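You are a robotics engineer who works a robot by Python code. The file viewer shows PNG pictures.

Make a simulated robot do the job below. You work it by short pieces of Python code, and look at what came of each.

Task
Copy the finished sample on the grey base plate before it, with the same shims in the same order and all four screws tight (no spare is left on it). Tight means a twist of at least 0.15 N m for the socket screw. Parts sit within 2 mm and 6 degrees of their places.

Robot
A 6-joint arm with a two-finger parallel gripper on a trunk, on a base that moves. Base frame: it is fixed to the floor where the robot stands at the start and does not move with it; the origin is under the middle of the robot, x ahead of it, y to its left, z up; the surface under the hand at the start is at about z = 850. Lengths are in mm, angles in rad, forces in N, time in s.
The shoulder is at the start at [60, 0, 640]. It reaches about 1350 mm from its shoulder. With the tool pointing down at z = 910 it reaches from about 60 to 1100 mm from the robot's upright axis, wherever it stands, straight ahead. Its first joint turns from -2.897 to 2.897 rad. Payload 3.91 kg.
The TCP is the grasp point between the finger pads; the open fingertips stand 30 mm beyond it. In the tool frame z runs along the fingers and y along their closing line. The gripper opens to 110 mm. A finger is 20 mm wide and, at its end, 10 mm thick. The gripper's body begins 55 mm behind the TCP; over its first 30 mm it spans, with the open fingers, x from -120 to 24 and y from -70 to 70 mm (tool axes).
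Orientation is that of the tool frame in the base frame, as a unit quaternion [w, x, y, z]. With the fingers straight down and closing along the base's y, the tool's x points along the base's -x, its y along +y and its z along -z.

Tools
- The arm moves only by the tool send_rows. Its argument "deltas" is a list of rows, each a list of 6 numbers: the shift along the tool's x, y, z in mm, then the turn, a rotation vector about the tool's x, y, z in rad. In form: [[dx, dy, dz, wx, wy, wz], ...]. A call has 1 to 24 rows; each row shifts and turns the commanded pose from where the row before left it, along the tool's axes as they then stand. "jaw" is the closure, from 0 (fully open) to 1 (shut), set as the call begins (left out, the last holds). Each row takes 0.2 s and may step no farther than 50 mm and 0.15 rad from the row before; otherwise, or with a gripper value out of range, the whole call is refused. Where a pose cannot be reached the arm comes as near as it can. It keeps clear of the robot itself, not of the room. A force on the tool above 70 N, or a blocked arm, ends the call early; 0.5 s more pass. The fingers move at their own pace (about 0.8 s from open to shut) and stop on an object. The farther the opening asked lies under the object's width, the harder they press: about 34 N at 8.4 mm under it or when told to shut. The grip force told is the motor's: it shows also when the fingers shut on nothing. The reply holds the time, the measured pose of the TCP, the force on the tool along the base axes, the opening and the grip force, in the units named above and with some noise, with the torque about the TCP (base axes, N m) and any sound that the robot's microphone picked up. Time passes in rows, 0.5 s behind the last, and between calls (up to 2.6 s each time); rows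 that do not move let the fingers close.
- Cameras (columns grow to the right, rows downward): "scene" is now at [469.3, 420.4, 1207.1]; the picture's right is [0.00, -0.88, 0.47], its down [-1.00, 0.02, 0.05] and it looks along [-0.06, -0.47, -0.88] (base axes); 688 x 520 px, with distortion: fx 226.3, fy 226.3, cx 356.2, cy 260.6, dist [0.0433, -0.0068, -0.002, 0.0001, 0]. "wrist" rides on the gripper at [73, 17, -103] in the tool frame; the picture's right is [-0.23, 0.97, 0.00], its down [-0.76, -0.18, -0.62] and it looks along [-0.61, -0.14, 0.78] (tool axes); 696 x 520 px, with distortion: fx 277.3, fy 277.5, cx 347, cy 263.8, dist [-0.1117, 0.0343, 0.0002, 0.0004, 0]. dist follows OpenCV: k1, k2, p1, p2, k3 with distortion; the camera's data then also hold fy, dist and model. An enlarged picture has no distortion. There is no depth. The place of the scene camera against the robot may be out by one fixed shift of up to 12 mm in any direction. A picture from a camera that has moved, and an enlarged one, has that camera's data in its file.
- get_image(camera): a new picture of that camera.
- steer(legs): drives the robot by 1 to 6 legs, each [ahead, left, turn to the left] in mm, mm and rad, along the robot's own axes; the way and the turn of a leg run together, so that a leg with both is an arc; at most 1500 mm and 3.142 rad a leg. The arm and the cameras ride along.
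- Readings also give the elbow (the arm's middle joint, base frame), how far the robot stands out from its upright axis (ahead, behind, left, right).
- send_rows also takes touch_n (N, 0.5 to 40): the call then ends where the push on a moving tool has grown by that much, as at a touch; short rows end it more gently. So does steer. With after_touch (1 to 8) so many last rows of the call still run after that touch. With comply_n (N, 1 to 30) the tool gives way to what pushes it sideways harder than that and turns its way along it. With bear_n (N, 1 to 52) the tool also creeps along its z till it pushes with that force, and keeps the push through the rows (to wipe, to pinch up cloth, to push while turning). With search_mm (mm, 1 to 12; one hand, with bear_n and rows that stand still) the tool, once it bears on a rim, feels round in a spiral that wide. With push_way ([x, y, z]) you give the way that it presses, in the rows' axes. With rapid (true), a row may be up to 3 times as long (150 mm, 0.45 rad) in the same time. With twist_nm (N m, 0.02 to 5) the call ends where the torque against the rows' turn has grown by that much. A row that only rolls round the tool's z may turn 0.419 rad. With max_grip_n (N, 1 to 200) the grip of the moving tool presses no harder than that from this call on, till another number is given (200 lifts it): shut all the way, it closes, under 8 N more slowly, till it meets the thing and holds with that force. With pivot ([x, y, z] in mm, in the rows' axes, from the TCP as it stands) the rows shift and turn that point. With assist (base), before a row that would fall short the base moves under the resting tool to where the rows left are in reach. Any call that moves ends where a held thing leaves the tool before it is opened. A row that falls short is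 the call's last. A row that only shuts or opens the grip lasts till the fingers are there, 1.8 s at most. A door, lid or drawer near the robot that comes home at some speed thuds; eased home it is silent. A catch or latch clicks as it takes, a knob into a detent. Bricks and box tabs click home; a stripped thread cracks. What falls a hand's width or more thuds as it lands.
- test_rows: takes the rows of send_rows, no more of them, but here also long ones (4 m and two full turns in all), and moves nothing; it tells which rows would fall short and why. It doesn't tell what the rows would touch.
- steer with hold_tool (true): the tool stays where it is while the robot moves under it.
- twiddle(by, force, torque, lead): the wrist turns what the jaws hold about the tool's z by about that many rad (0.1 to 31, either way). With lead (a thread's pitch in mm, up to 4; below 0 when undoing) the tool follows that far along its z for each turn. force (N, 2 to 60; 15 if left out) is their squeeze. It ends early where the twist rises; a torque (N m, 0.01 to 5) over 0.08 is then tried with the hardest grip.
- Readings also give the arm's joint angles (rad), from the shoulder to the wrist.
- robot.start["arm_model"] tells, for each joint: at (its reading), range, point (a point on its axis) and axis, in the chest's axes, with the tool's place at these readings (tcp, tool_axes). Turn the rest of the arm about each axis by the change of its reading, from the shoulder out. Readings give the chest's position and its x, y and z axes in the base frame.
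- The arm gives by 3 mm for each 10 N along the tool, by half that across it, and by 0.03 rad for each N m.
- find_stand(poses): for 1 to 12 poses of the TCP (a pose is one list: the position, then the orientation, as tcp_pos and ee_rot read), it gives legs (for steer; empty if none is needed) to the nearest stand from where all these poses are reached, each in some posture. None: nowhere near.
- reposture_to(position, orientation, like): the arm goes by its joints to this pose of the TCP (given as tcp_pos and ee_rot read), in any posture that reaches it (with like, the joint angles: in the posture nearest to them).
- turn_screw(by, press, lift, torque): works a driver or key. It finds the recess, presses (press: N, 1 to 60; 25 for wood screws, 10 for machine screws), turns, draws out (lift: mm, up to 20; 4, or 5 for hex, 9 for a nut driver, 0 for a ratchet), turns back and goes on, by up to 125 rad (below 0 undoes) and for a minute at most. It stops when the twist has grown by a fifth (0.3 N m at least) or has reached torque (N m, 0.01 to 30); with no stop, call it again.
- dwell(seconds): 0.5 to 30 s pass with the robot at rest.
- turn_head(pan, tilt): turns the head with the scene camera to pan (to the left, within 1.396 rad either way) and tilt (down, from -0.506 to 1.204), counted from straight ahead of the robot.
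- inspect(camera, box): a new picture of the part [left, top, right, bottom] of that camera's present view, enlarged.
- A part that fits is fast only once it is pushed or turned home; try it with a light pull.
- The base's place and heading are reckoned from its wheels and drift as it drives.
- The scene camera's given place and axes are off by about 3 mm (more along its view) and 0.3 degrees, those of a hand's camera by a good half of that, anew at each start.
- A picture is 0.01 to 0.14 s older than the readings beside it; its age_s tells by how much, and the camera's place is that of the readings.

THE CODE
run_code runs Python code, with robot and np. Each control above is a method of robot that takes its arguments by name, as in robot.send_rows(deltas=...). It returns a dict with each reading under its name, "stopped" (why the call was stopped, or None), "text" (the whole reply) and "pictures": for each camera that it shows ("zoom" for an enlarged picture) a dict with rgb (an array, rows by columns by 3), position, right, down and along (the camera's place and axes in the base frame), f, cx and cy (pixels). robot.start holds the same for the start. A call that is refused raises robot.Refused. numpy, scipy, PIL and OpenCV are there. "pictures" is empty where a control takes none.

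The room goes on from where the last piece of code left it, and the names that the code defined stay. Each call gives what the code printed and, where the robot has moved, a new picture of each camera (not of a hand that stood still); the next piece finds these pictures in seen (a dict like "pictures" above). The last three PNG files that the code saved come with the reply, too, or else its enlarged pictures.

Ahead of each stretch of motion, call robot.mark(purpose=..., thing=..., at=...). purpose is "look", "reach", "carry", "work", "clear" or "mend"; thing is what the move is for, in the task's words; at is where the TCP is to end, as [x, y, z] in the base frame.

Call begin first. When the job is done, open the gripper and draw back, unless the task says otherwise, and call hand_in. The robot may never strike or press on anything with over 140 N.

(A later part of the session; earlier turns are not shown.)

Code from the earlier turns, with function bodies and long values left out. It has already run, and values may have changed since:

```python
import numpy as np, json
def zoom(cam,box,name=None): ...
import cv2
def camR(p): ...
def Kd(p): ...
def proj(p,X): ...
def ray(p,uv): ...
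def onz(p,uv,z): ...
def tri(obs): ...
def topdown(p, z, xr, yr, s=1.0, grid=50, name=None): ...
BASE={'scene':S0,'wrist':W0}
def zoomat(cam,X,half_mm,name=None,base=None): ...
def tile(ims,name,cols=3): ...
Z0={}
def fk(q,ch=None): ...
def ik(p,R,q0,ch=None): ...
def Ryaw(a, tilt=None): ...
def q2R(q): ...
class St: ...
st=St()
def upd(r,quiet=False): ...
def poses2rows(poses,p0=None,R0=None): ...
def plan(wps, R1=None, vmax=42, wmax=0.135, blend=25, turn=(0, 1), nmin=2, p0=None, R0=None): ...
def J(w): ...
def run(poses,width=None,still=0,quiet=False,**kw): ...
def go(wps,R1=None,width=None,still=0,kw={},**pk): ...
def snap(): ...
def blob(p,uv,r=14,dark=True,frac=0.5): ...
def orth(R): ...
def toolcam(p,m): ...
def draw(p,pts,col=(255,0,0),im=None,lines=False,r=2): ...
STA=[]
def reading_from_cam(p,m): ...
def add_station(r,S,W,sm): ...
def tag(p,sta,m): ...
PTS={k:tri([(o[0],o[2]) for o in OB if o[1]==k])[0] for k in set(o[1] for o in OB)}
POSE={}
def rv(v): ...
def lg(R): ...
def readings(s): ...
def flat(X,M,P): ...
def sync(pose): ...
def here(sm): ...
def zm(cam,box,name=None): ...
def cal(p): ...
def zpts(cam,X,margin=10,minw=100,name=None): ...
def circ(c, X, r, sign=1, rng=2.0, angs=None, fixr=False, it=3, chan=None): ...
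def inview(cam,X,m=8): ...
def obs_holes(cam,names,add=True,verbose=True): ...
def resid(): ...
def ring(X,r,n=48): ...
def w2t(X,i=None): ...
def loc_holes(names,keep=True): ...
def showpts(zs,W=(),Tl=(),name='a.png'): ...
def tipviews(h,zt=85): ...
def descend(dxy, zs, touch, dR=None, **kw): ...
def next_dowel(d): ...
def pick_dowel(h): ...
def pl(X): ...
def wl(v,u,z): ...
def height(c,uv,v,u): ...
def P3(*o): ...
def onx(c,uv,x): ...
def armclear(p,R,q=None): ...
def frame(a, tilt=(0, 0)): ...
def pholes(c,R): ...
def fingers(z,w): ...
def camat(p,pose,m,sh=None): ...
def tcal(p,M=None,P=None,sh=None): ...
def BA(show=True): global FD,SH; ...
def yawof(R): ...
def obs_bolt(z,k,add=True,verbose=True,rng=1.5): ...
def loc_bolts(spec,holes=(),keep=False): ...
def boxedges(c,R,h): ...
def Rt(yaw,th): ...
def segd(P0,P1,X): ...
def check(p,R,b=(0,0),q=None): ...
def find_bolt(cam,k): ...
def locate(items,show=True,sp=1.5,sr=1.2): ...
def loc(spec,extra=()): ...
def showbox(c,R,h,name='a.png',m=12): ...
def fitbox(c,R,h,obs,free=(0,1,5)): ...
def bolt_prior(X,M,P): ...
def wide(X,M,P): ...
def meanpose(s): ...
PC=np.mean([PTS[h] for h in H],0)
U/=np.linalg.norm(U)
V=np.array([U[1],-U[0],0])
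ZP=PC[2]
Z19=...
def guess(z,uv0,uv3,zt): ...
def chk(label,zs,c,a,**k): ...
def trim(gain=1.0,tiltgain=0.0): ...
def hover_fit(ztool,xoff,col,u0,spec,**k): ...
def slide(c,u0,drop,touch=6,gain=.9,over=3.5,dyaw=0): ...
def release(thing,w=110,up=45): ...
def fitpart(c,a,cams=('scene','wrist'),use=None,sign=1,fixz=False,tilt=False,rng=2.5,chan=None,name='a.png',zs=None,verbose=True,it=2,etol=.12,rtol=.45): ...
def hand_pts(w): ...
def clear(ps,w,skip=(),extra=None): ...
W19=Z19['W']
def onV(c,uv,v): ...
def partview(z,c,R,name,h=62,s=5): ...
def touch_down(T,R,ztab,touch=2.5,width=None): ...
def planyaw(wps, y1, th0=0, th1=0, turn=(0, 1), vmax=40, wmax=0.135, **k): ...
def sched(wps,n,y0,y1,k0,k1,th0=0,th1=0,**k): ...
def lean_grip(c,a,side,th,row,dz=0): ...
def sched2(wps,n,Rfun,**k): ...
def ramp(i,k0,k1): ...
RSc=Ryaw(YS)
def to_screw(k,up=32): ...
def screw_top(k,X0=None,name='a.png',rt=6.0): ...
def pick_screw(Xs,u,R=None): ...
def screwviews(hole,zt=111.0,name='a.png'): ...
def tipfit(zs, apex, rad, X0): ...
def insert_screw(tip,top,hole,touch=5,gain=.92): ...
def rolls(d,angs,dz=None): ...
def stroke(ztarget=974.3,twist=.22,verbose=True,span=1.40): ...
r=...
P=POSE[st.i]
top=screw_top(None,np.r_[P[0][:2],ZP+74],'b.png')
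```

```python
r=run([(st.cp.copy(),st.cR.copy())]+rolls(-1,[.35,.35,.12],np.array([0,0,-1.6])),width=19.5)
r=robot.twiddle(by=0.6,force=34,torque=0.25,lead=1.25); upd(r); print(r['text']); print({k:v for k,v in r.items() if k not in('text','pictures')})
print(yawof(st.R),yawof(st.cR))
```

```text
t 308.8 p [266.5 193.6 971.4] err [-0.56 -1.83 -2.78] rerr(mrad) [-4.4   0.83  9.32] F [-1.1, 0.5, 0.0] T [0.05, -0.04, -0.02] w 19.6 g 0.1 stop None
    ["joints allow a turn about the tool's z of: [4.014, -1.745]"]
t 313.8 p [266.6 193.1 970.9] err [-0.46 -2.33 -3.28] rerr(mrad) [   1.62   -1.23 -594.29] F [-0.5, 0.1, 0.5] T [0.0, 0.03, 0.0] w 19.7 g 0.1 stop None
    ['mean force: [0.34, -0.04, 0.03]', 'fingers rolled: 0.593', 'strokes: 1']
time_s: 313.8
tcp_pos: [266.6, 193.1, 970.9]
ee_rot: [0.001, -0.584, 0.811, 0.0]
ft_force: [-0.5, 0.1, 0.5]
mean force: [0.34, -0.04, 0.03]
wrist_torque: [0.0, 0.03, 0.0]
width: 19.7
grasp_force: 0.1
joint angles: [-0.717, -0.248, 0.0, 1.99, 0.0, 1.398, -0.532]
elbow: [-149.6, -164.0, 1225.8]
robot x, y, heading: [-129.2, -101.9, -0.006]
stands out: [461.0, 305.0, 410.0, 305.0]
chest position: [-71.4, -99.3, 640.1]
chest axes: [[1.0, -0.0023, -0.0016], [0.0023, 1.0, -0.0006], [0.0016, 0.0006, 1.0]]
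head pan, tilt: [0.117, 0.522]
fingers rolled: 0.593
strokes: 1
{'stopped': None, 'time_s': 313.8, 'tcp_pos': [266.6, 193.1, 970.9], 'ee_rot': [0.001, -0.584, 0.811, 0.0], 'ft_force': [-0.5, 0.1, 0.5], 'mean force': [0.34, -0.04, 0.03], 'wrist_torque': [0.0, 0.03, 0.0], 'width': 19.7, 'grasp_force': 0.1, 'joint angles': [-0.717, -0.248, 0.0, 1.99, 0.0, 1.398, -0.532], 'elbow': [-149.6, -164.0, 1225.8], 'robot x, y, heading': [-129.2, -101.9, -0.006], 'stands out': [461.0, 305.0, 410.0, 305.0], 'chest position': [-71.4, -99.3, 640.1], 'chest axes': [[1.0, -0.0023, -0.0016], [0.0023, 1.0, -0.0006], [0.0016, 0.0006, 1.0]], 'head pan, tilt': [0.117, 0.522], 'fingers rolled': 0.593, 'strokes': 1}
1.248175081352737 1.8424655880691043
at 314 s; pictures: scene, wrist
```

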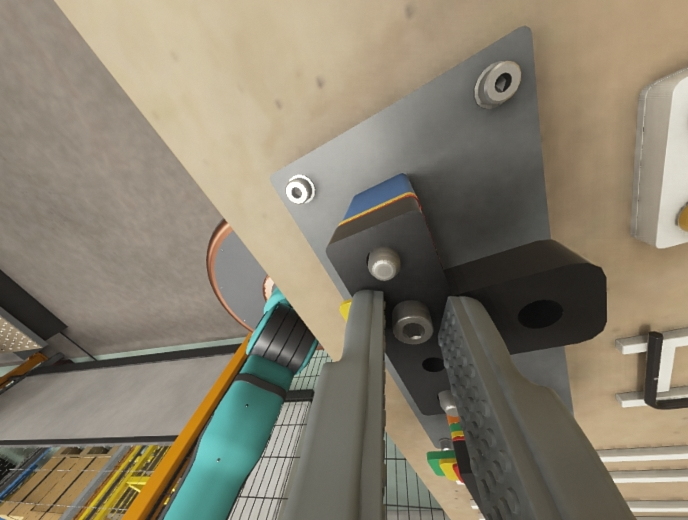

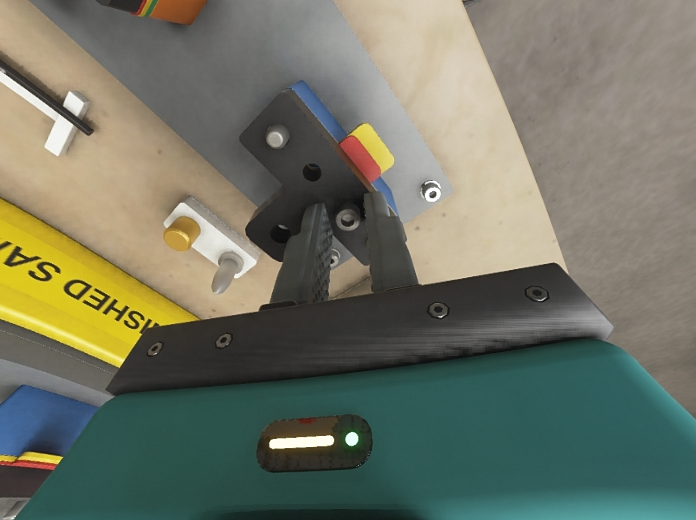

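```python
z52=zpts('wrist',[top],5) if False else None
old=dict(S=BASE['scene'],W=BASE['wrist'],top=top.copy())
st.cR=Ryaw(yawof(st.R)-.006); st.cp[2]-=.12
here('s1'); P=POSE[st.i]; top=screw_top(None,top,'b.png')
def hexview(z,X,s=40,h=8,dz=-.6):
    return topdown(cal(z),X[2]+dz,(X[0]-h,X[0]+h),(X[1]-h,X[1]+h),s,grid=0)
def hexnow(X): return hexview(zpts('wrist',[X],10),X)
import os
print(sorted(os.listdir('pics'))[-14:])
```

```text
station 53 [267.62 193.22 971.82] off cmd [ 0.56 -2.21 -2.24] [1.05 0.34 5.7 ]
head top [267.21 193.15 949.11] tool [ 0.22  0.35 22.71]
['538_wrist.json', '538_wrist.png', '541_scene.json', '541_scene.png', '541_wrist.json', '541_wrist.png', '542_scene.json', '542_scene.png', '543_wrist.json', '543_wrist.png', '544_zoom.json', '544_zoom.png', '545_zoom.json', '545_zoom.png']
at 314 s; pictures: b.png
```

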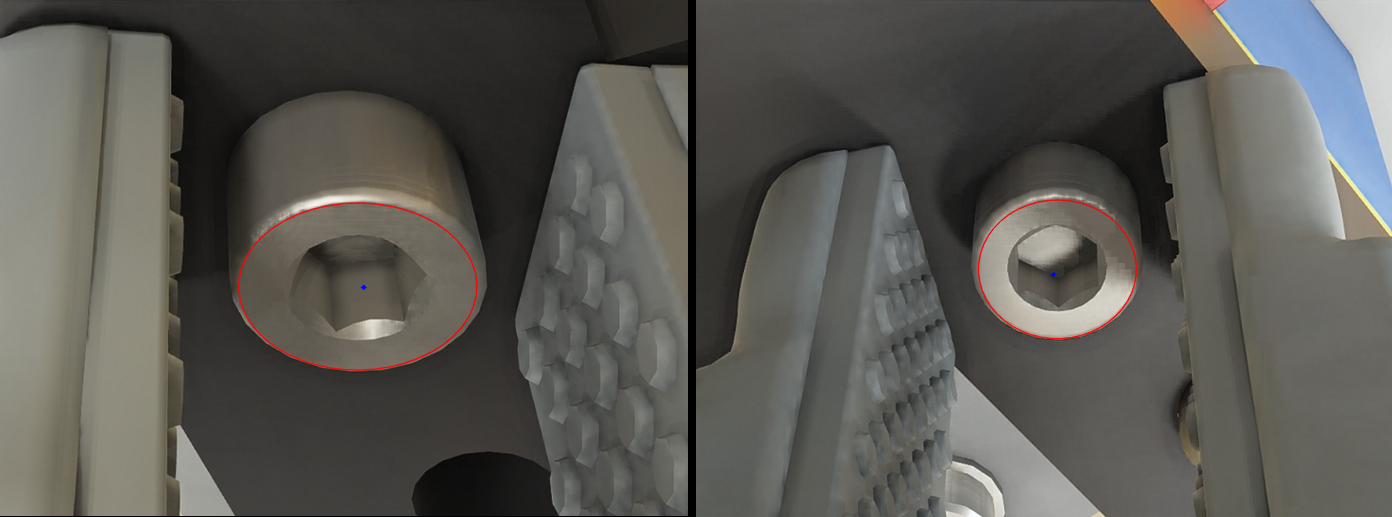

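```python
def tighten(twist,angs=[.02]*11):
    p0=st.cp.copy(); R0=st.cR.copy()
    r=run([(p0,R0)]+rolls(1,angs),width=0,twist_nm=twist)
    print('rolled',(yawof(R0)-yawof(st.R)+np.pi)%(2*np.pi)-np.pi)
    if r['stopped']: st.cR=Ryaw(yawof(st.R)-.006); st.cp=p0
    return r
r=tighten(.18)
```

```text
t 318.0 p [266.5 193.4 971.2] err [-0.56 -2.03 -2.86] rerr(mrad) [-1.74 -0.98 13.39] F [2.7, -0.7, 0.2] T [0.02, -0.04, 0.14] w 11.5 g 33.8 stop None
    ["joints allow a turn about the tool's z of: [3.316, -2.618]"]
rolled 0.20661050413687132
at 318 s; pictures: scene, wrist
```

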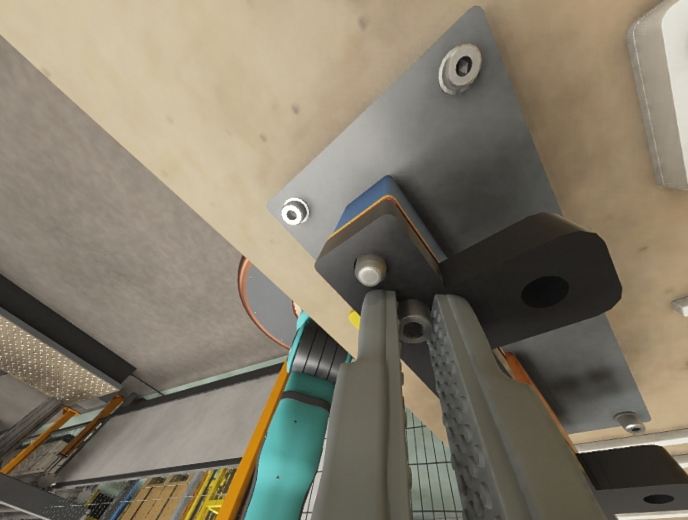

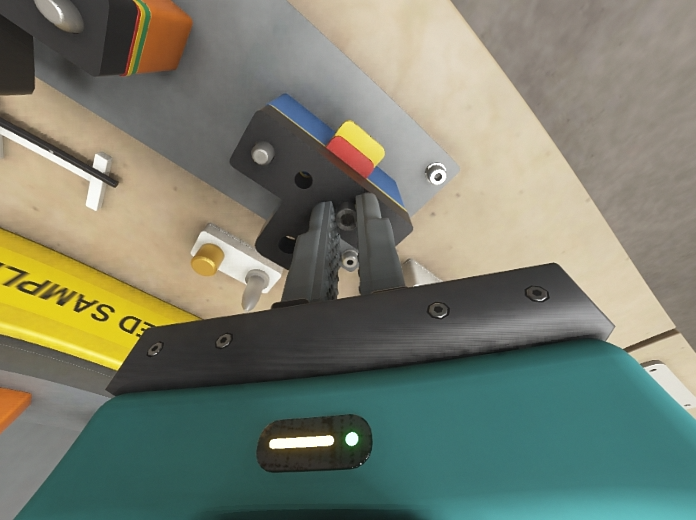

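```python
v=[]
for k in range(6):
    r=robot.dwell(seconds=0.5); upd(r,True); v.append(r['wrist_torque'][2])
print(v,np.mean(v))
free=[l[0]['wrist_torque'][2] for l in st.log if l[0]['grasp_force']<1]; print('free noise',np.mean(free),np.std(free),len(free))
```

```text
[0.1, 0.06, 0.05, 0.07, 0.04, 0.02] 0.05666666666666667
free noise 0.0018032786885245902 0.022868705563897456 61
at 321 s; pictures: scene, wrist
```

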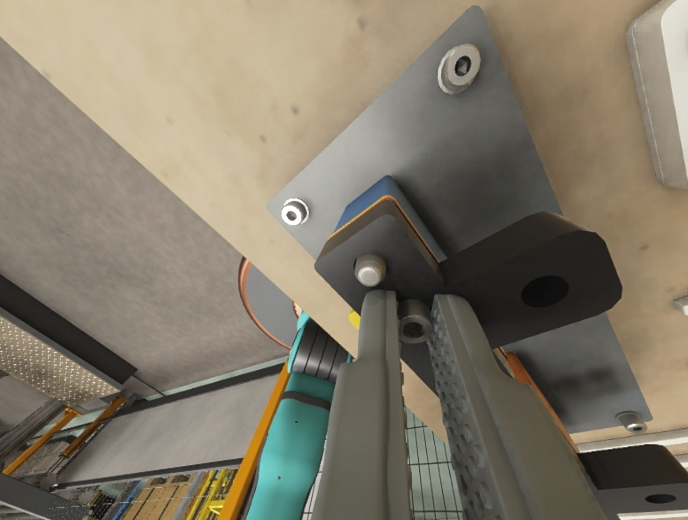

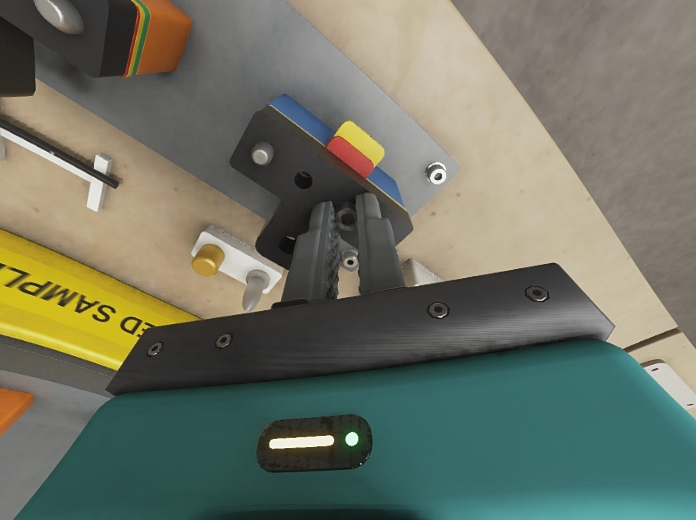

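```python
here('s1'); loc([('scene','fl'),('scene','bl'),('wrist','fl')])
kw=zm('wrist',[0,110,140,225],'a.png')
W15=STA[15]['cams'][0][1]; S20=STA[20]['cams'][1][1]; S33=STA[33]['cams'][1][1]; W33=STA[33]['cams'][0][1]
def plateview(z,vr,ur,zz,s=6,grid=10):
    vs=np.arange(vr[1],vr[0],-1/s); us=np.arange(ur[1],ur[0],-1/s); Ug,Vg=np.meshgrid(us,vs)
    Pw=PC+Vg.ravel()[:,None]*V+Ug.ravel()[:,None]*U; Pw[:,2]=zz
    uv=proj(cal(z),Pw).astype(np.float32).reshape(Vg.shape+(2,)); im=cv2.remap(z['rgb'],uv[...,0],uv[...,1],cv2.INTER_CUBIC).copy()
    for v in range(int(np.ceil(vr[0]/grid))*grid,int(vr[1]),grid):
        k=int((vr[1]-v)*s); cv2.line(im,(0,k),(8,k),(255,0,255),1); cv2.putText(im,str(v),(10,k+4),0,.35,(255,0,255))
    for u in range(int(np.ceil(ur[0]/grid))*grid,int(ur[1]),grid):
        k=int((ur[1]-u)*s); cv2.line(im,(k,0),(k,8),(255,0,255),1); cv2.putText(im,str(u),(k-12,20),0,.35,(255,0,255))
    return im
print('free end',pl(P3((S20,(365,125)),(S33,(230,266)),(W33,(509,95)))[0]),'short end',pl(P3((S20,(504,83)),(S33,(112,108)),(W33,(538,208)))[0]))
tile([plateview(z,(110,195),(-125,0),864,s=5) for z in(S20,S33,W33,kw)],'b.png',2);
```

```text
station 54 [267.31 193.24 971.89] off cmd [ 0.24 -2.19 -2.17] [-1.78 -0.48  8.86]
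   scene fl [-0.42  0.18] 2.95 0.02 
   scene bl [-0.87  0.23] 2.97 0.02 
   wrist fl [-0.75 -0.14] 2.95 0.01 
located [268.   193.06 972.4 ] vs readings [ 0.69 -0.18  0.51  0.02  0.26 -1.06] off cmd [ 0.94 -2.37 -1.66] [-1.76 -0.22  7.79] n 3 rms 0.21
free end [133.3  -52.02 -12.95] short end [ 167.08 -142.72  -12.45]
at 321 s; pictures: a.png, b.png
```

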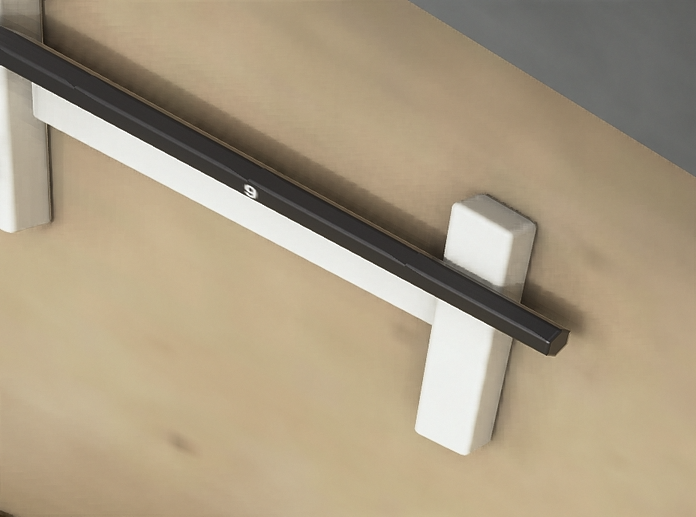

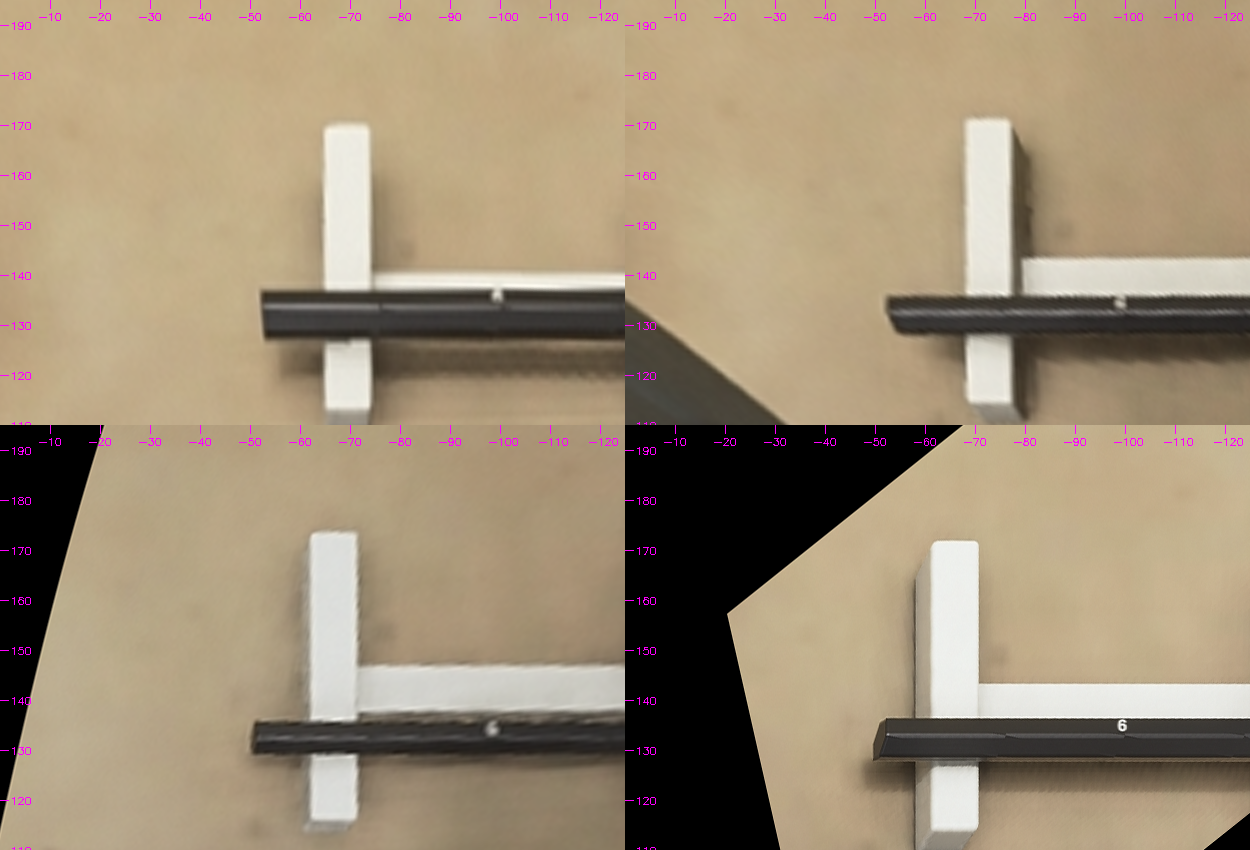

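```python
S19=Z19['S']
tile([plateview(z,(105,185),(-170,-40),zz,s=5) for z,zz in((S20,863),(S33,863),(W33,863),(STA[3]['cams'][1][1],863),(S20,859.5),(W33,859.5))],'a.png',2);
tile([Z0['red']['rgb'][:1,:1],W19['rgb'][100:190,260:400].repeat(4,0).repeat(4,1)],'b.png',2)
```

```text
at 321 s; pictures: a.png, b.png
```

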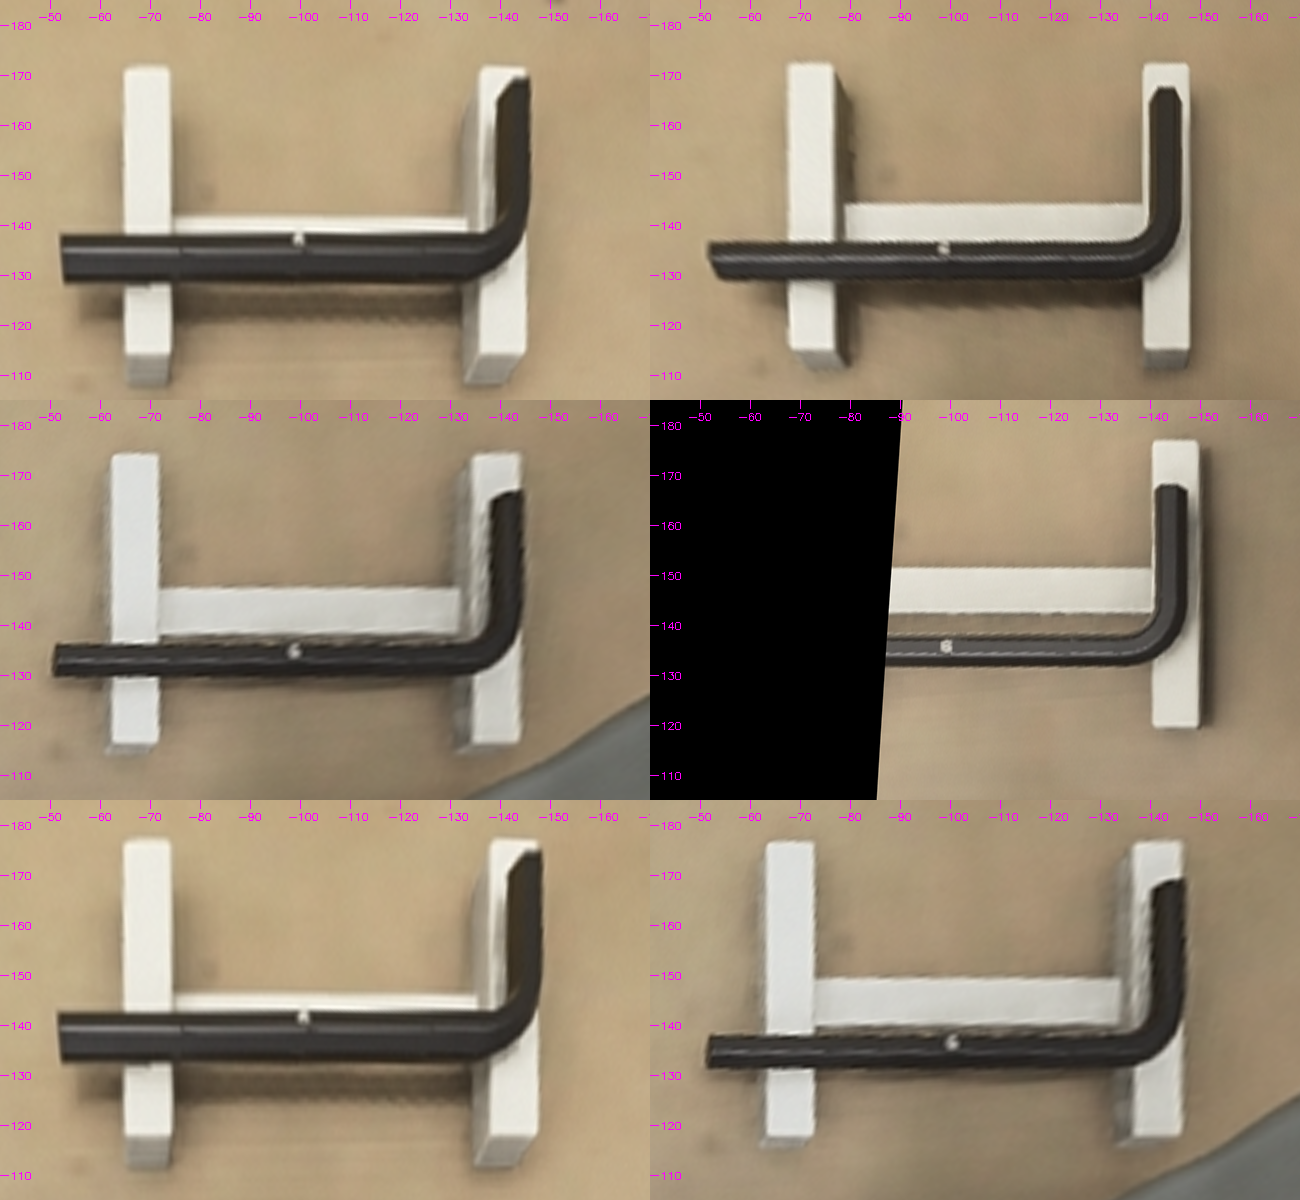

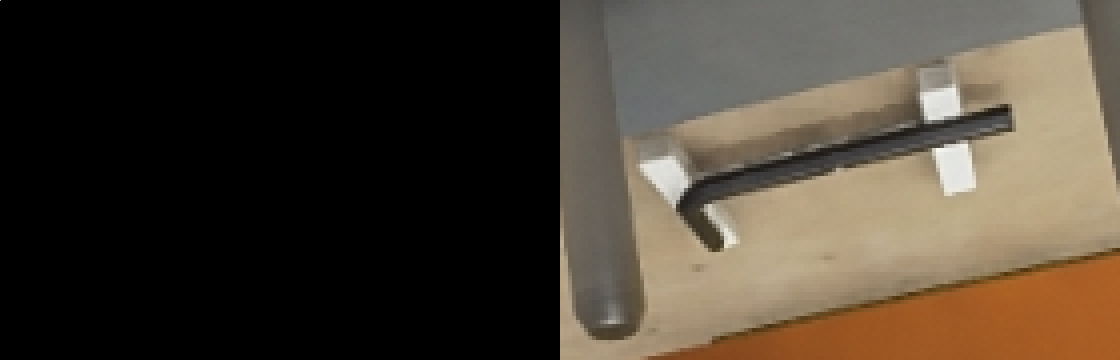

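```python
st.cp=st.cp+[.7,-1.2,-1.2]; st.cR=rv([0,0,.004])@st.cR
def next_screw(k):
    robot.mark(purpose='clear',thing='socket screw',at=(st.cp+[0,0,25]).tolist()); run([],width=21,still=1,quiet=True)
    T=np.r_[PTS[k][:2],PTS[k][2]+23.5]
    robot.mark(purpose='reach',thing='socket screw',at=T.tolist())
    ps=plan([np.r_[st.cp[:2],1003],np.r_[T[:2],1000],T],RSc,blend=[10,12],vmax=36,turn=(.15,.85))
    r=run(ps); here('s1'); return screw_top(k)
Xs=next_screw('s3')
```

```text
t 325.4 p [346.2 385.9 964.8] err [-1.95  1.15 -0.26] rerr(mrad) [-2.11 -5.62  6.03] F [-0.7, 0.2, 0.3] T [0.02, 0.01, 0.02] w 21.2 g 0.2 stop None
    ["joints allow a turn about the tool's z of: [4.538, -1.396]"]
station 55 [347.41 386.25 964.68] off cmd [-0.74  1.5  -0.38] [-1.72 -4.53  5.09]
head top [347.25 386.35 941.46] tool [-0.3   0.07 23.22]
at 325 s; pictures: scene, wrist, a.png
```

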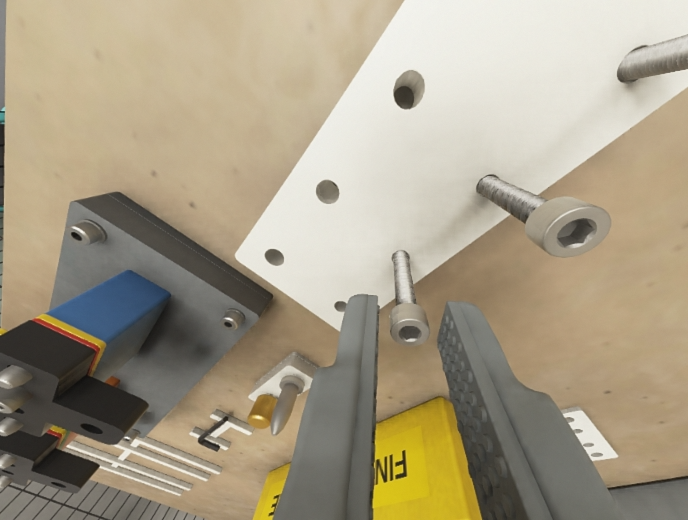

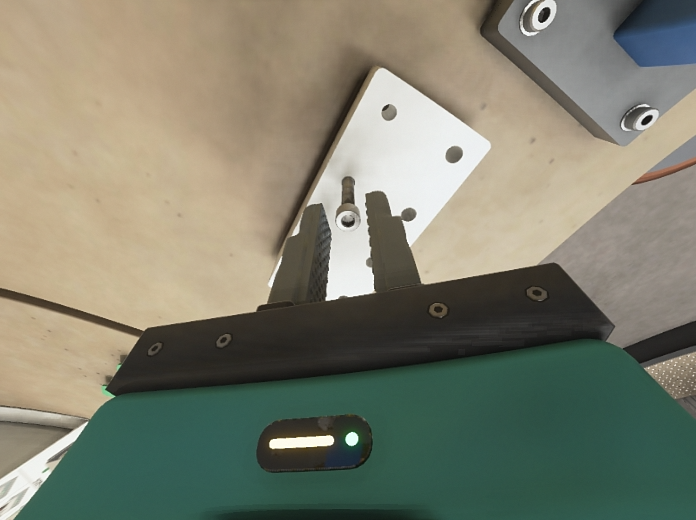

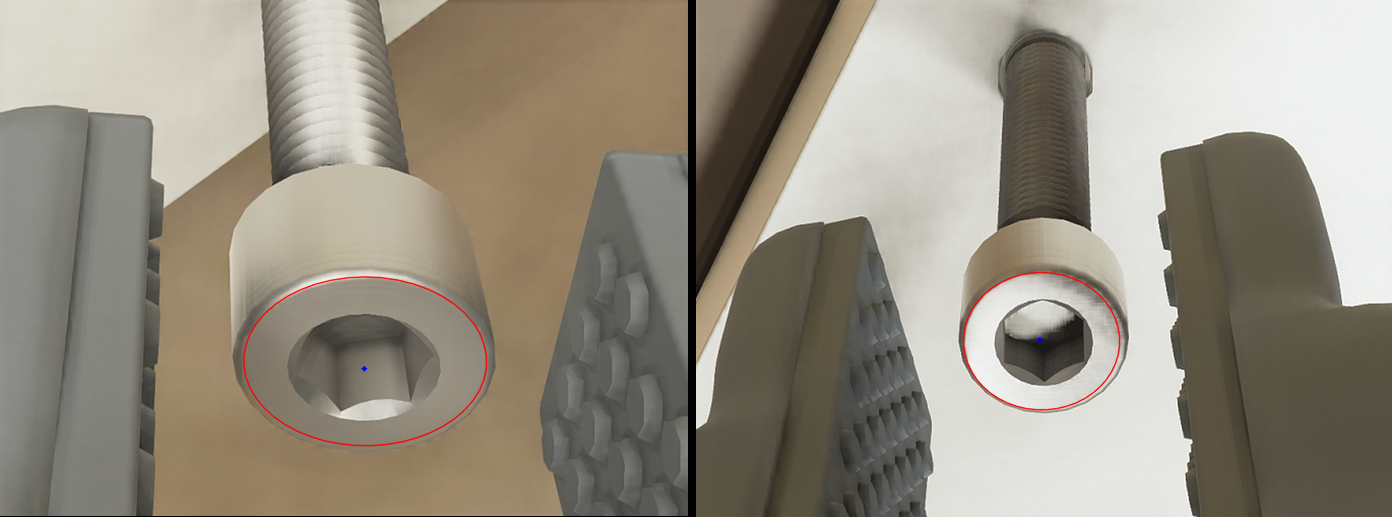

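```python
def pick_screw(Xs,u,centre=False):
    if centre:
        trim(.85,.3); r=run([(np.r_[Xs[:2],Xs[2]+23.2],RSc)],width=0,still=2)
    else: r=run([],width=0,still=2)
    assert 9<r['width']<14
    T2=wl(0,u,1061)
    robot.mark(purpose='carry',thing='socket screw',at=wl(0,u,977).tolist())
    r=go([st.cp+[0,0,114],T2+[0,0,16],T2],RSc,blend=[45,14],vmax=30); here('s1'); return r
def find_hole(X,rad=4.65):
    o=[]
    for cam in('scene','wrist'):
        z=zpts(cam,[X],25); o.append(z)
    return o
r=pick_screw(Xs,65)
loc([('scene','fl'),('scene','bl'),('wrist','bl')])
zs=screwviews(wl(0,65,ZP+65.7),109)
```

```text
t 326.2 p [346.1 385.5 964.3] err [-2.05  0.75 -0.76] rerr(mrad) [-2.11 -5.62  6.03] F [0.3, -0.5, 1.4] T [0.05, -0.01, -0.02] w 11.5 g 34.4 stop None
    ['mean force: [0.27, 0.04, 0.35]', "joints allow a turn about the tool's z of: [4.538, -1.396]"]
t 329.5 p [ 273.3  162.  1058.6] err [ 1.73 -0.91 -2.4 ] rerr(mrad) [-2.11 -5.62  6.03] F [0.0, 0.7, 0.3] T [0.02, 0.0, -0.02] w 11.5 g 34.5 stop None
    ["joints allow a turn about the tool's z of: [4.712, -1.222]"]
station 56 [ 273.6   162.53 1058.84] off cmd [ 2.02 -0.38 -2.16] [-2.16 -3.48  5.33]
   scene fl [-0.16  0.85] 2.96 0.02 
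   scene bl [-0.48  0.93] 2.93 0.03 
   wrist bl [-0.28  0.79] 2.93 0.02 
located [ 273.69  161.5  1059.37] vs readings [ 0.1  -1.03  0.53  0.02 -0.04 -1.14] off cmd [ 2.12 -1.41 -1.63] [-2.14 -3.52  4.19] n 3 rms 0.38
nominal tip - hole [ 2.5  -1.64  9.16]
at 329 s; pictures: scene, wrist, a.png
```

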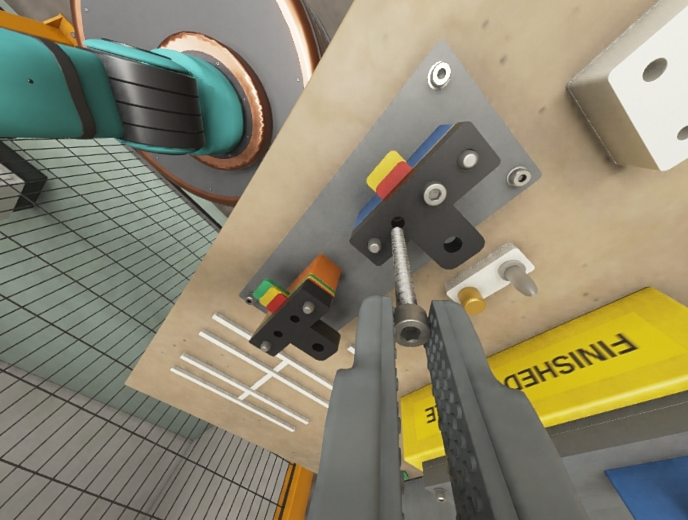

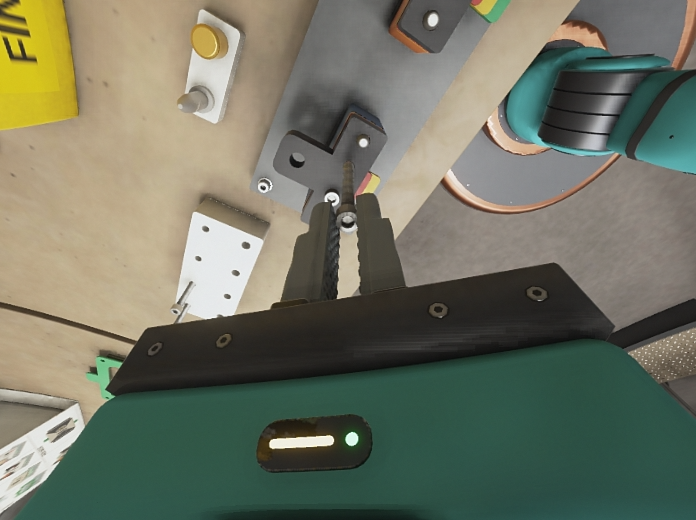

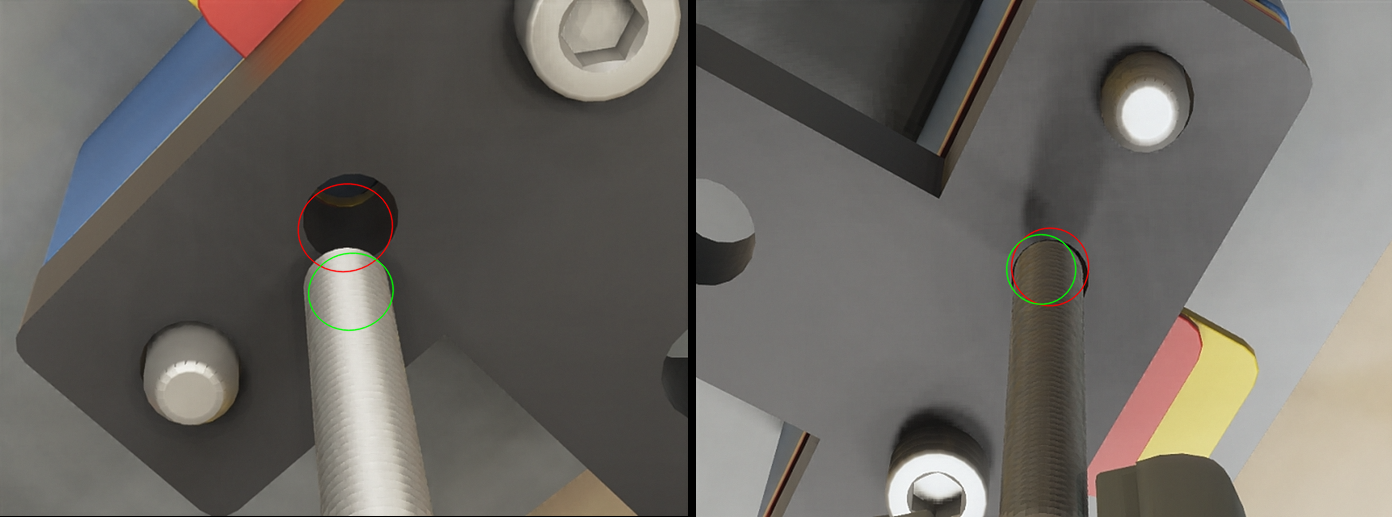

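```python
def meas(X,rad,sign,cams=('scene','wrist'),rng=1.8,angs=None,label=''):
    o=[]
    for cam in cams:
        if not inview(cam,X): continue
        z=zpts(cam,[X],25); Y,r_,e=circ(cal(z),X,rad,sign,rng,it=4,angs=angs); o.append((cal(z),proj(cal(z),Y)[0])); print(' ',label,cam,pl(Y)[:2],'r %.2f e %.2f'%(r_,e))
    if len(o)==2:
        Y,e=tri(o); print(label,'stereo',pl(Y),e); return Y
    return Y
meas(wl(39,80,ZP+65.7),6.25,1,label='pin hole'); hole=meas(wl(-.8,65.9,ZP+65.7),4.65,1,cams=('scene',),label='screw hole')
meas(wl(0,42.5,947.8),3.2,-1,label='dowel'); meas(wl(0,118.5,947.8),3.2,-1,cams=('scene',),label='dowel'); meas(wl(0,95.5,ZP+73.7),6.3,-1,cams=('scene',),label='screw')
P=POSE[st.i]; tip=tipfit(zs,[(347,248),(353,241)],4.0,P[0]+P[1]@[0,0,109]); top=screw_top(None,P[0]+P[1]@[0,0,23],'b.png'); print(tip-hole,top-tip)
```

```text
pin hole scene [38.69 81.17] r 6.25 e 0.02
  pin hole wrist [38.39 81.3 ] r 6.25 e 0.02
pin hole stereo [38.42 81.19 66.11] [0.05, 0.05]
  screw hole scene [-0.38 66.07] r 4.65 e 0.02
  dowel scene [-0.2  43.27] r 3.56 e 0.08
  dowel wrist [-0.54 43.12] r 3.05 e 0.06
dowel stereo [-0.38 43.21 72.42] [0.18, 0.18]
  dowel scene [ -0.39 119.11] r 3.52 e 0.07
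  screw scene [ 0.12 94.94] r 6.39 e 0.06
tip [273.14 161.32 951.09] tool [ -0.74   0.58 108.28] res [-1.67 -0.14 -1.99  0.47]
head top [ 273.77  162.05 1036.87] tool [-0.39 -0.45 22.5 ]
[ 2.08 -2.61  9.88] [ 0.64  0.74 85.78]
at 329 s; pictures: b.png
```

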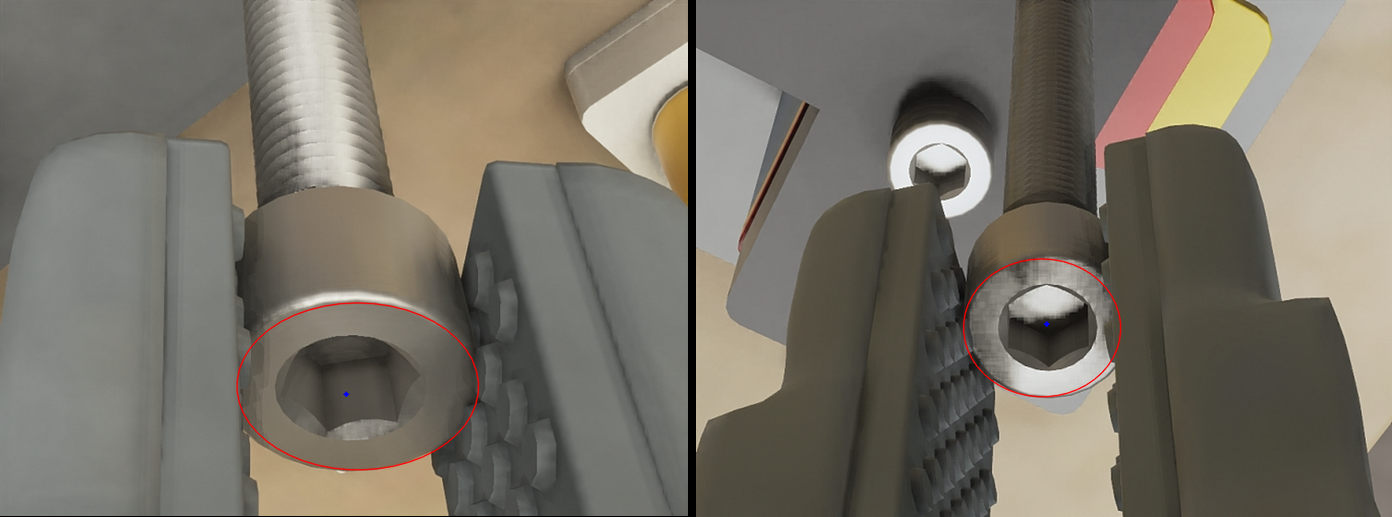

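```python
import inspect
def insert_screw(tip,top,hole,touch=5,gain=.92):
    gap=tip[2]-1.5-hole[2]; tot=tip[2]-1.5-ZP; p0=st.cp.copy(); d0=(hole-tip)[:2]*gain; d1=d0+(tip-top)[:2]
    zs=[2,gap*.45,gap*.75]+list(np.arange(gap,tot-2,5.5))+[tot,tot+3,tot+5,tot+6.5,tot+8,tot+9.5,tot+11]
    ps=[(p0+np.r_[d0+(d1-d0)*np.clip((d-gap-6)/45,0,1),-d],st.cR) for d in zs]; assert len(ps)<=24
    r=run(ps,touch_n=touch)
    if r['stopped']: st.cp=np.r_[ps[-1][0][:2],st.p[2]]
    print('went down',POSE[st.i][0][2]-st.p[2],'of',tot); return r
robot.mark(purpose='carry',thing='socket screw',at=wl(0,65,977).tolist())
r=insert_screw(tip,top,hole)
```

```text
t 331.8 p [ 270.1  165.1 1035.3] err [ 1.08  0.52 59.38] rerr(mrad) [-0.94 -8.19  6.03] F [1.1, -0.5, 1.5] T [0.01, -0.12, 0.03] w 11.5 g 34.3 stop stopped in row 9: the force on the tool changed by as much as was asked; the commanded pose now lies on the row's line, as far along as the tool got
    ["joints allow a turn about the tool's z of: [4.712, -1.222]", "stopped in row 9: the force on the tool changed by as much as was asked; the commanded pose now lies on the row's line, as far along as the tool got"]
went down 24.071563893989605 of 74.07781668417829
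at 332 s; pictures: scene, wrist
```

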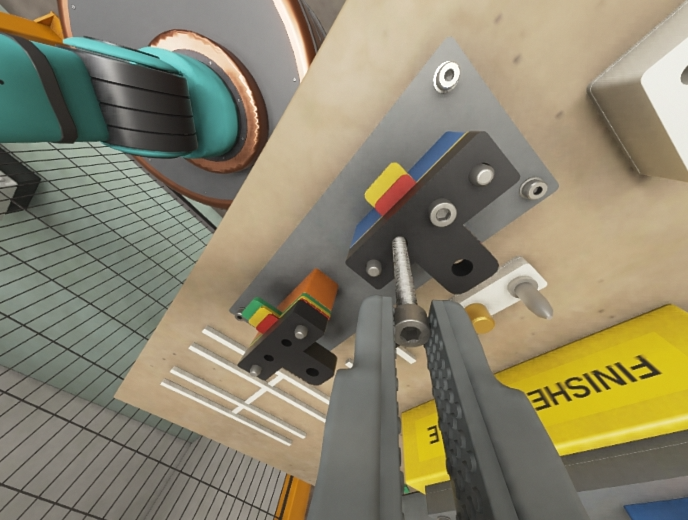

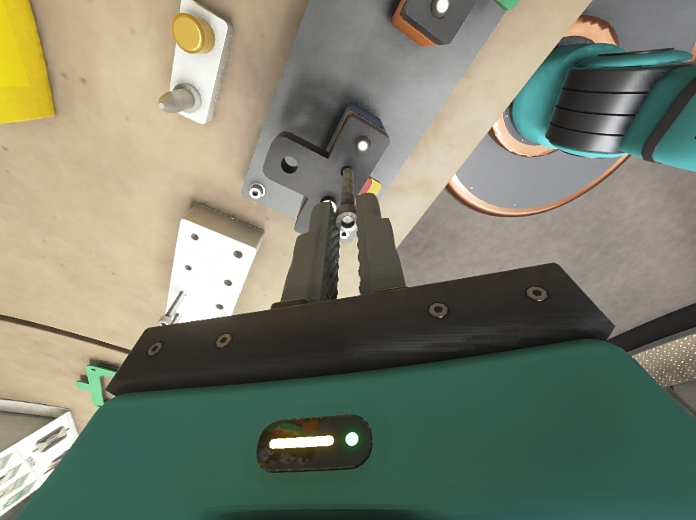

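```python
here('s1')
loc([('scene','fl'),('scene','bl'),('wrist','bl'),('scene','fr'),('wrist','br'),('wrist','fr')])
P=POSE[st.i]
top2=screw_top('s3',X0=P[0]+P[1]@np.array([0,0,23.3]),name='a.png')
print('top',pl(top2),'hole',pl(hole),'prev tip',pl(tip),'prev top',pl(top))
zs=[zpts(c,[hole,top2],25) for c in('scene','wrist')]
tile([draw(cal(z),ring(hole,4.65),lines=True) for z in zs],'b.png',2)
```

```text
station 57 [ 270.02  165.25 1035.32] off cmd [1.   0.68 0.02] [-1.6  -6.28  5.22]
   scene fl [0.26 1.33] 2.97 0.02 
   scene bl [0.04 1.38] 2.91 0.05 
   wrist bl [0.14 1.34] 2.93 0.02 
   scene fr [0.63 1.53] 2.87 0.09 
located [ 269.62  163.74 1035.54] vs readings [-0.4  -1.52  0.22  0.56 -0.39 -1.33] off cmd [ 0.6  -0.84  0.24] [-1.05 -6.68  3.89] n 4 rms 0.45
head top [ 269.68  164.31 1013.34] tool [-0.46 -0.39 22.2 ]
top [ -1.69  66.64 137.83] hole [-0.38 66.07 65.7 ] prev tip [ 1.34 63.21 75.58] prev top [  2.07  63.86 161.36]
at 332 s; pictures: a.png, b.png
```

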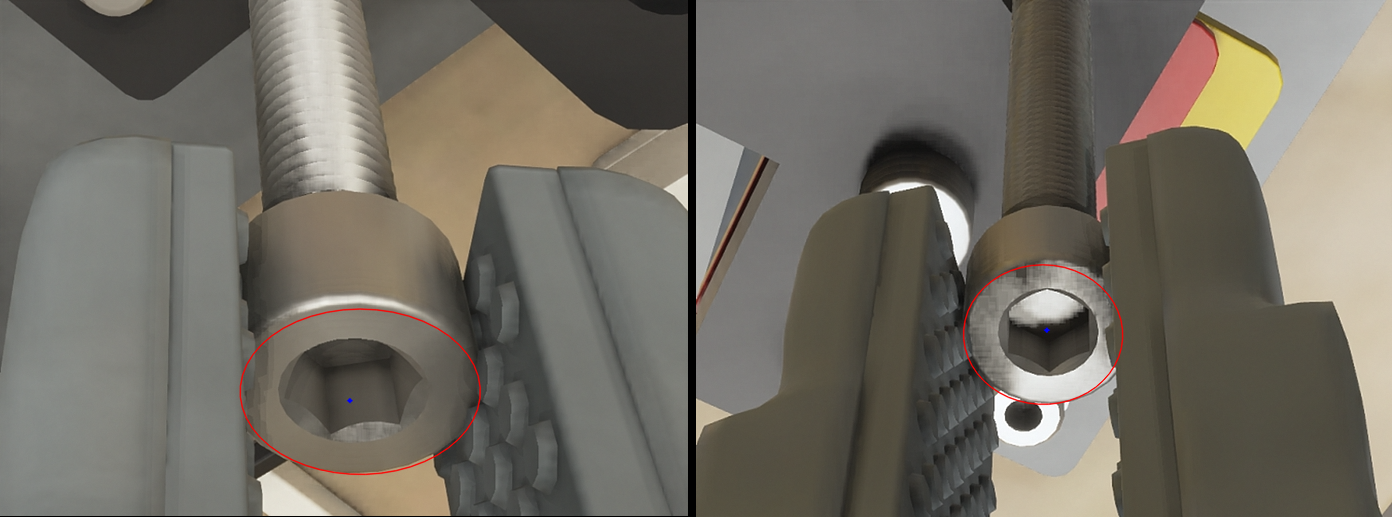

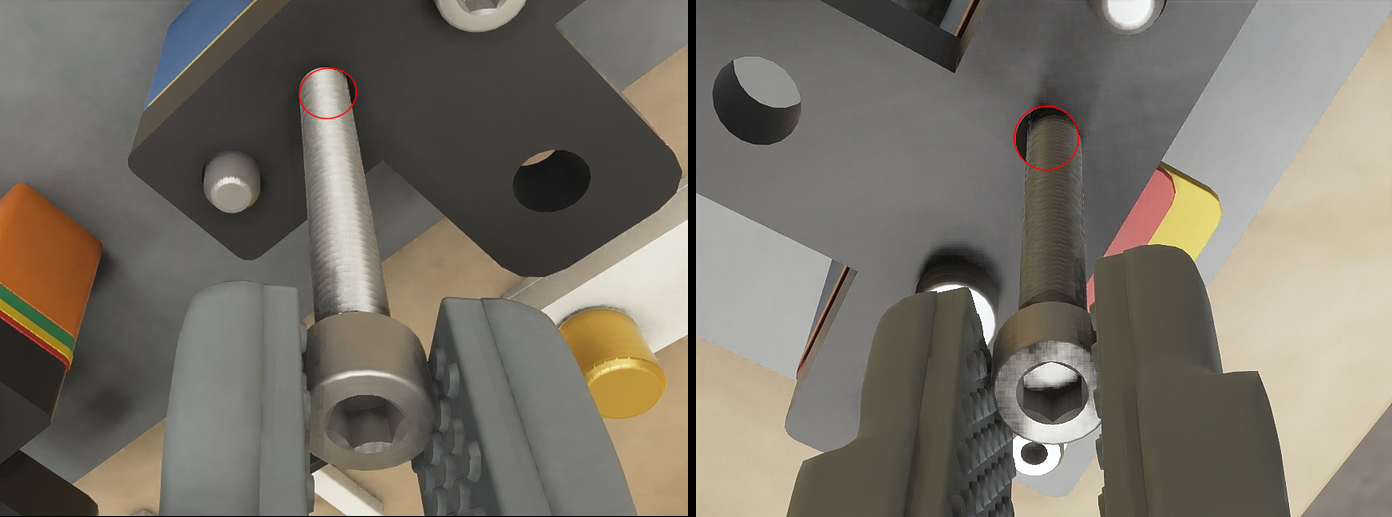

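```python
def dpl(dv,du): return (wl(dv,du,0)-wl(0,0,0))[:2]
p0=st.cp.copy(); d=dpl(2.1,-.75)
ps=[(p0+np.r_[d*.6,0.5],st.cR),(p0+np.r_[d,0.3],st.cR),(p0+np.r_[d,-1],st.cR),(p0+np.r_[d,-3],st.cR)]
for z in list(np.arange(7,52,5.5))+[53,55,56.5,58,59.5,61]: ps.append((p0+np.r_[d+dpl(-.3,-.3)*z/55,-z],st.cR))
r=run(ps,touch_n=5)
if r['stopped']: st.cp=np.r_[ps[-1][0][:2],st.p[2]]
print(p0[2]-st.p[2])
```

```text
t 336.6 p [270.7 162.8 977.3] err [-0.22 -0.94  3.  ] rerr(mrad) [-1.41 -3.74  6.03] F [-3.5, 1.2, -0.8] T [0.02, 0.09, 0.0] w 11.5 g 33.6 stop stopped in row 19: the force on the tool changed by as much as was asked; the commanded pose now lies on the row's line, as far along as the tool got
    ["joints allow a turn about the tool's z of: [4.712, -1.222]", "stopped in row 19: the force on the tool changed by as much as was asked; the commanded pose now lies on the row's line, as far along as the tool got"]
58.0
at 337 s; pictures: scene, wrist
```

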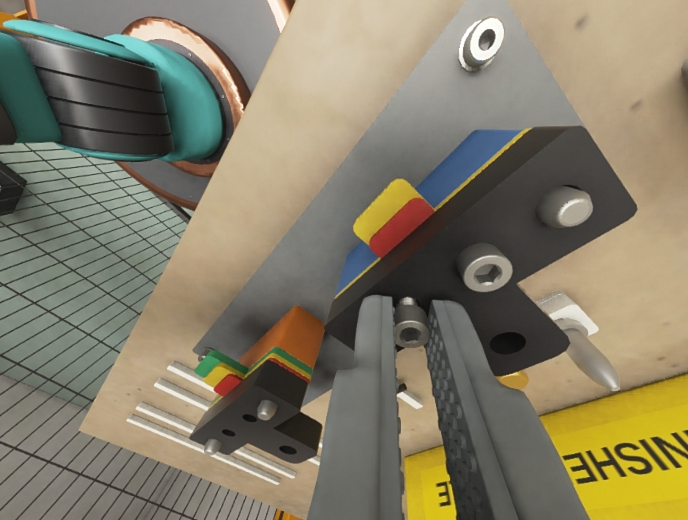

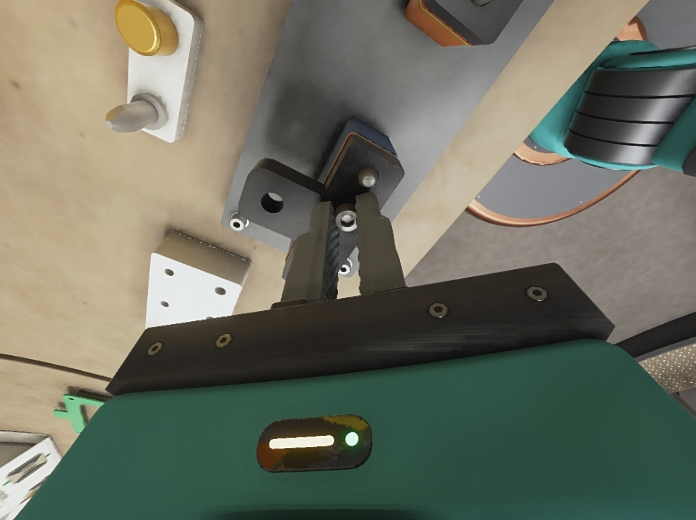

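```python
robot.mark(purpose='work',thing='socket screw',at=(st.cp+[0,0,-1]).tolist())
st.cp[:2]+=np.array([-.3,.1])
r=run(rolls(1,[.28]*5),still=1,bear_n=4)
st.cp[2]=st.p[2]-1
here('s1')
loc([('scene','fl'),('scene','bl'),('wrist','bl'),('scene','fr'),('wrist','br'),('wrist','fr'),('scene','br')])
P=POSE[st.i]
top2=screw_top('s3',X0=P[0]+P[1]@np.array([0,0,22.2]),name='a.png'); print(pl(top2))
```

```text
t 338.2 p [270.9 162.9 977. ] err [ 0.28 -0.94 -0.3 ] rerr(mrad) [-5.45  1.53 -0.3 ] F [0.6, -3.1, 2.3] T [-0.02, 0.1, 0.0] w 11.5 g 34.0 stop None
    ["joints allow a turn about the tool's z of: [3.316, -2.618]"]
station 58 [271.23 163.59 976.3 ] off cmd [ 0.61 -0.25  0.3 ] [-4.44  1.97  0.34]
   scene fl [-0.34  0.42] 2.96 0.02 
   wrist bl [ 3.04 -4.6 ] 2.49 0.18 REJ
   scene fr [ 3.69 -4.5 ] 1.20 0.08 REJ
   scene br [-0.65  2.02] 2.56 0.10 REJ
located [271.53 163.18 976.25] vs readings [ 0.3  -0.41 -0.05 -0.04 -0.03 -0.01] off cmd [ 0.91 -0.66  0.25] [-4.48  1.94  0.33] n 1 rms 0.01
head top [271.69 162.78 953.85] tool [ 0.15 -0.33 22.4 ]
[ 0.09 64.85 78.34]
at 338 s; pictures: scene, wrist, a.png
```

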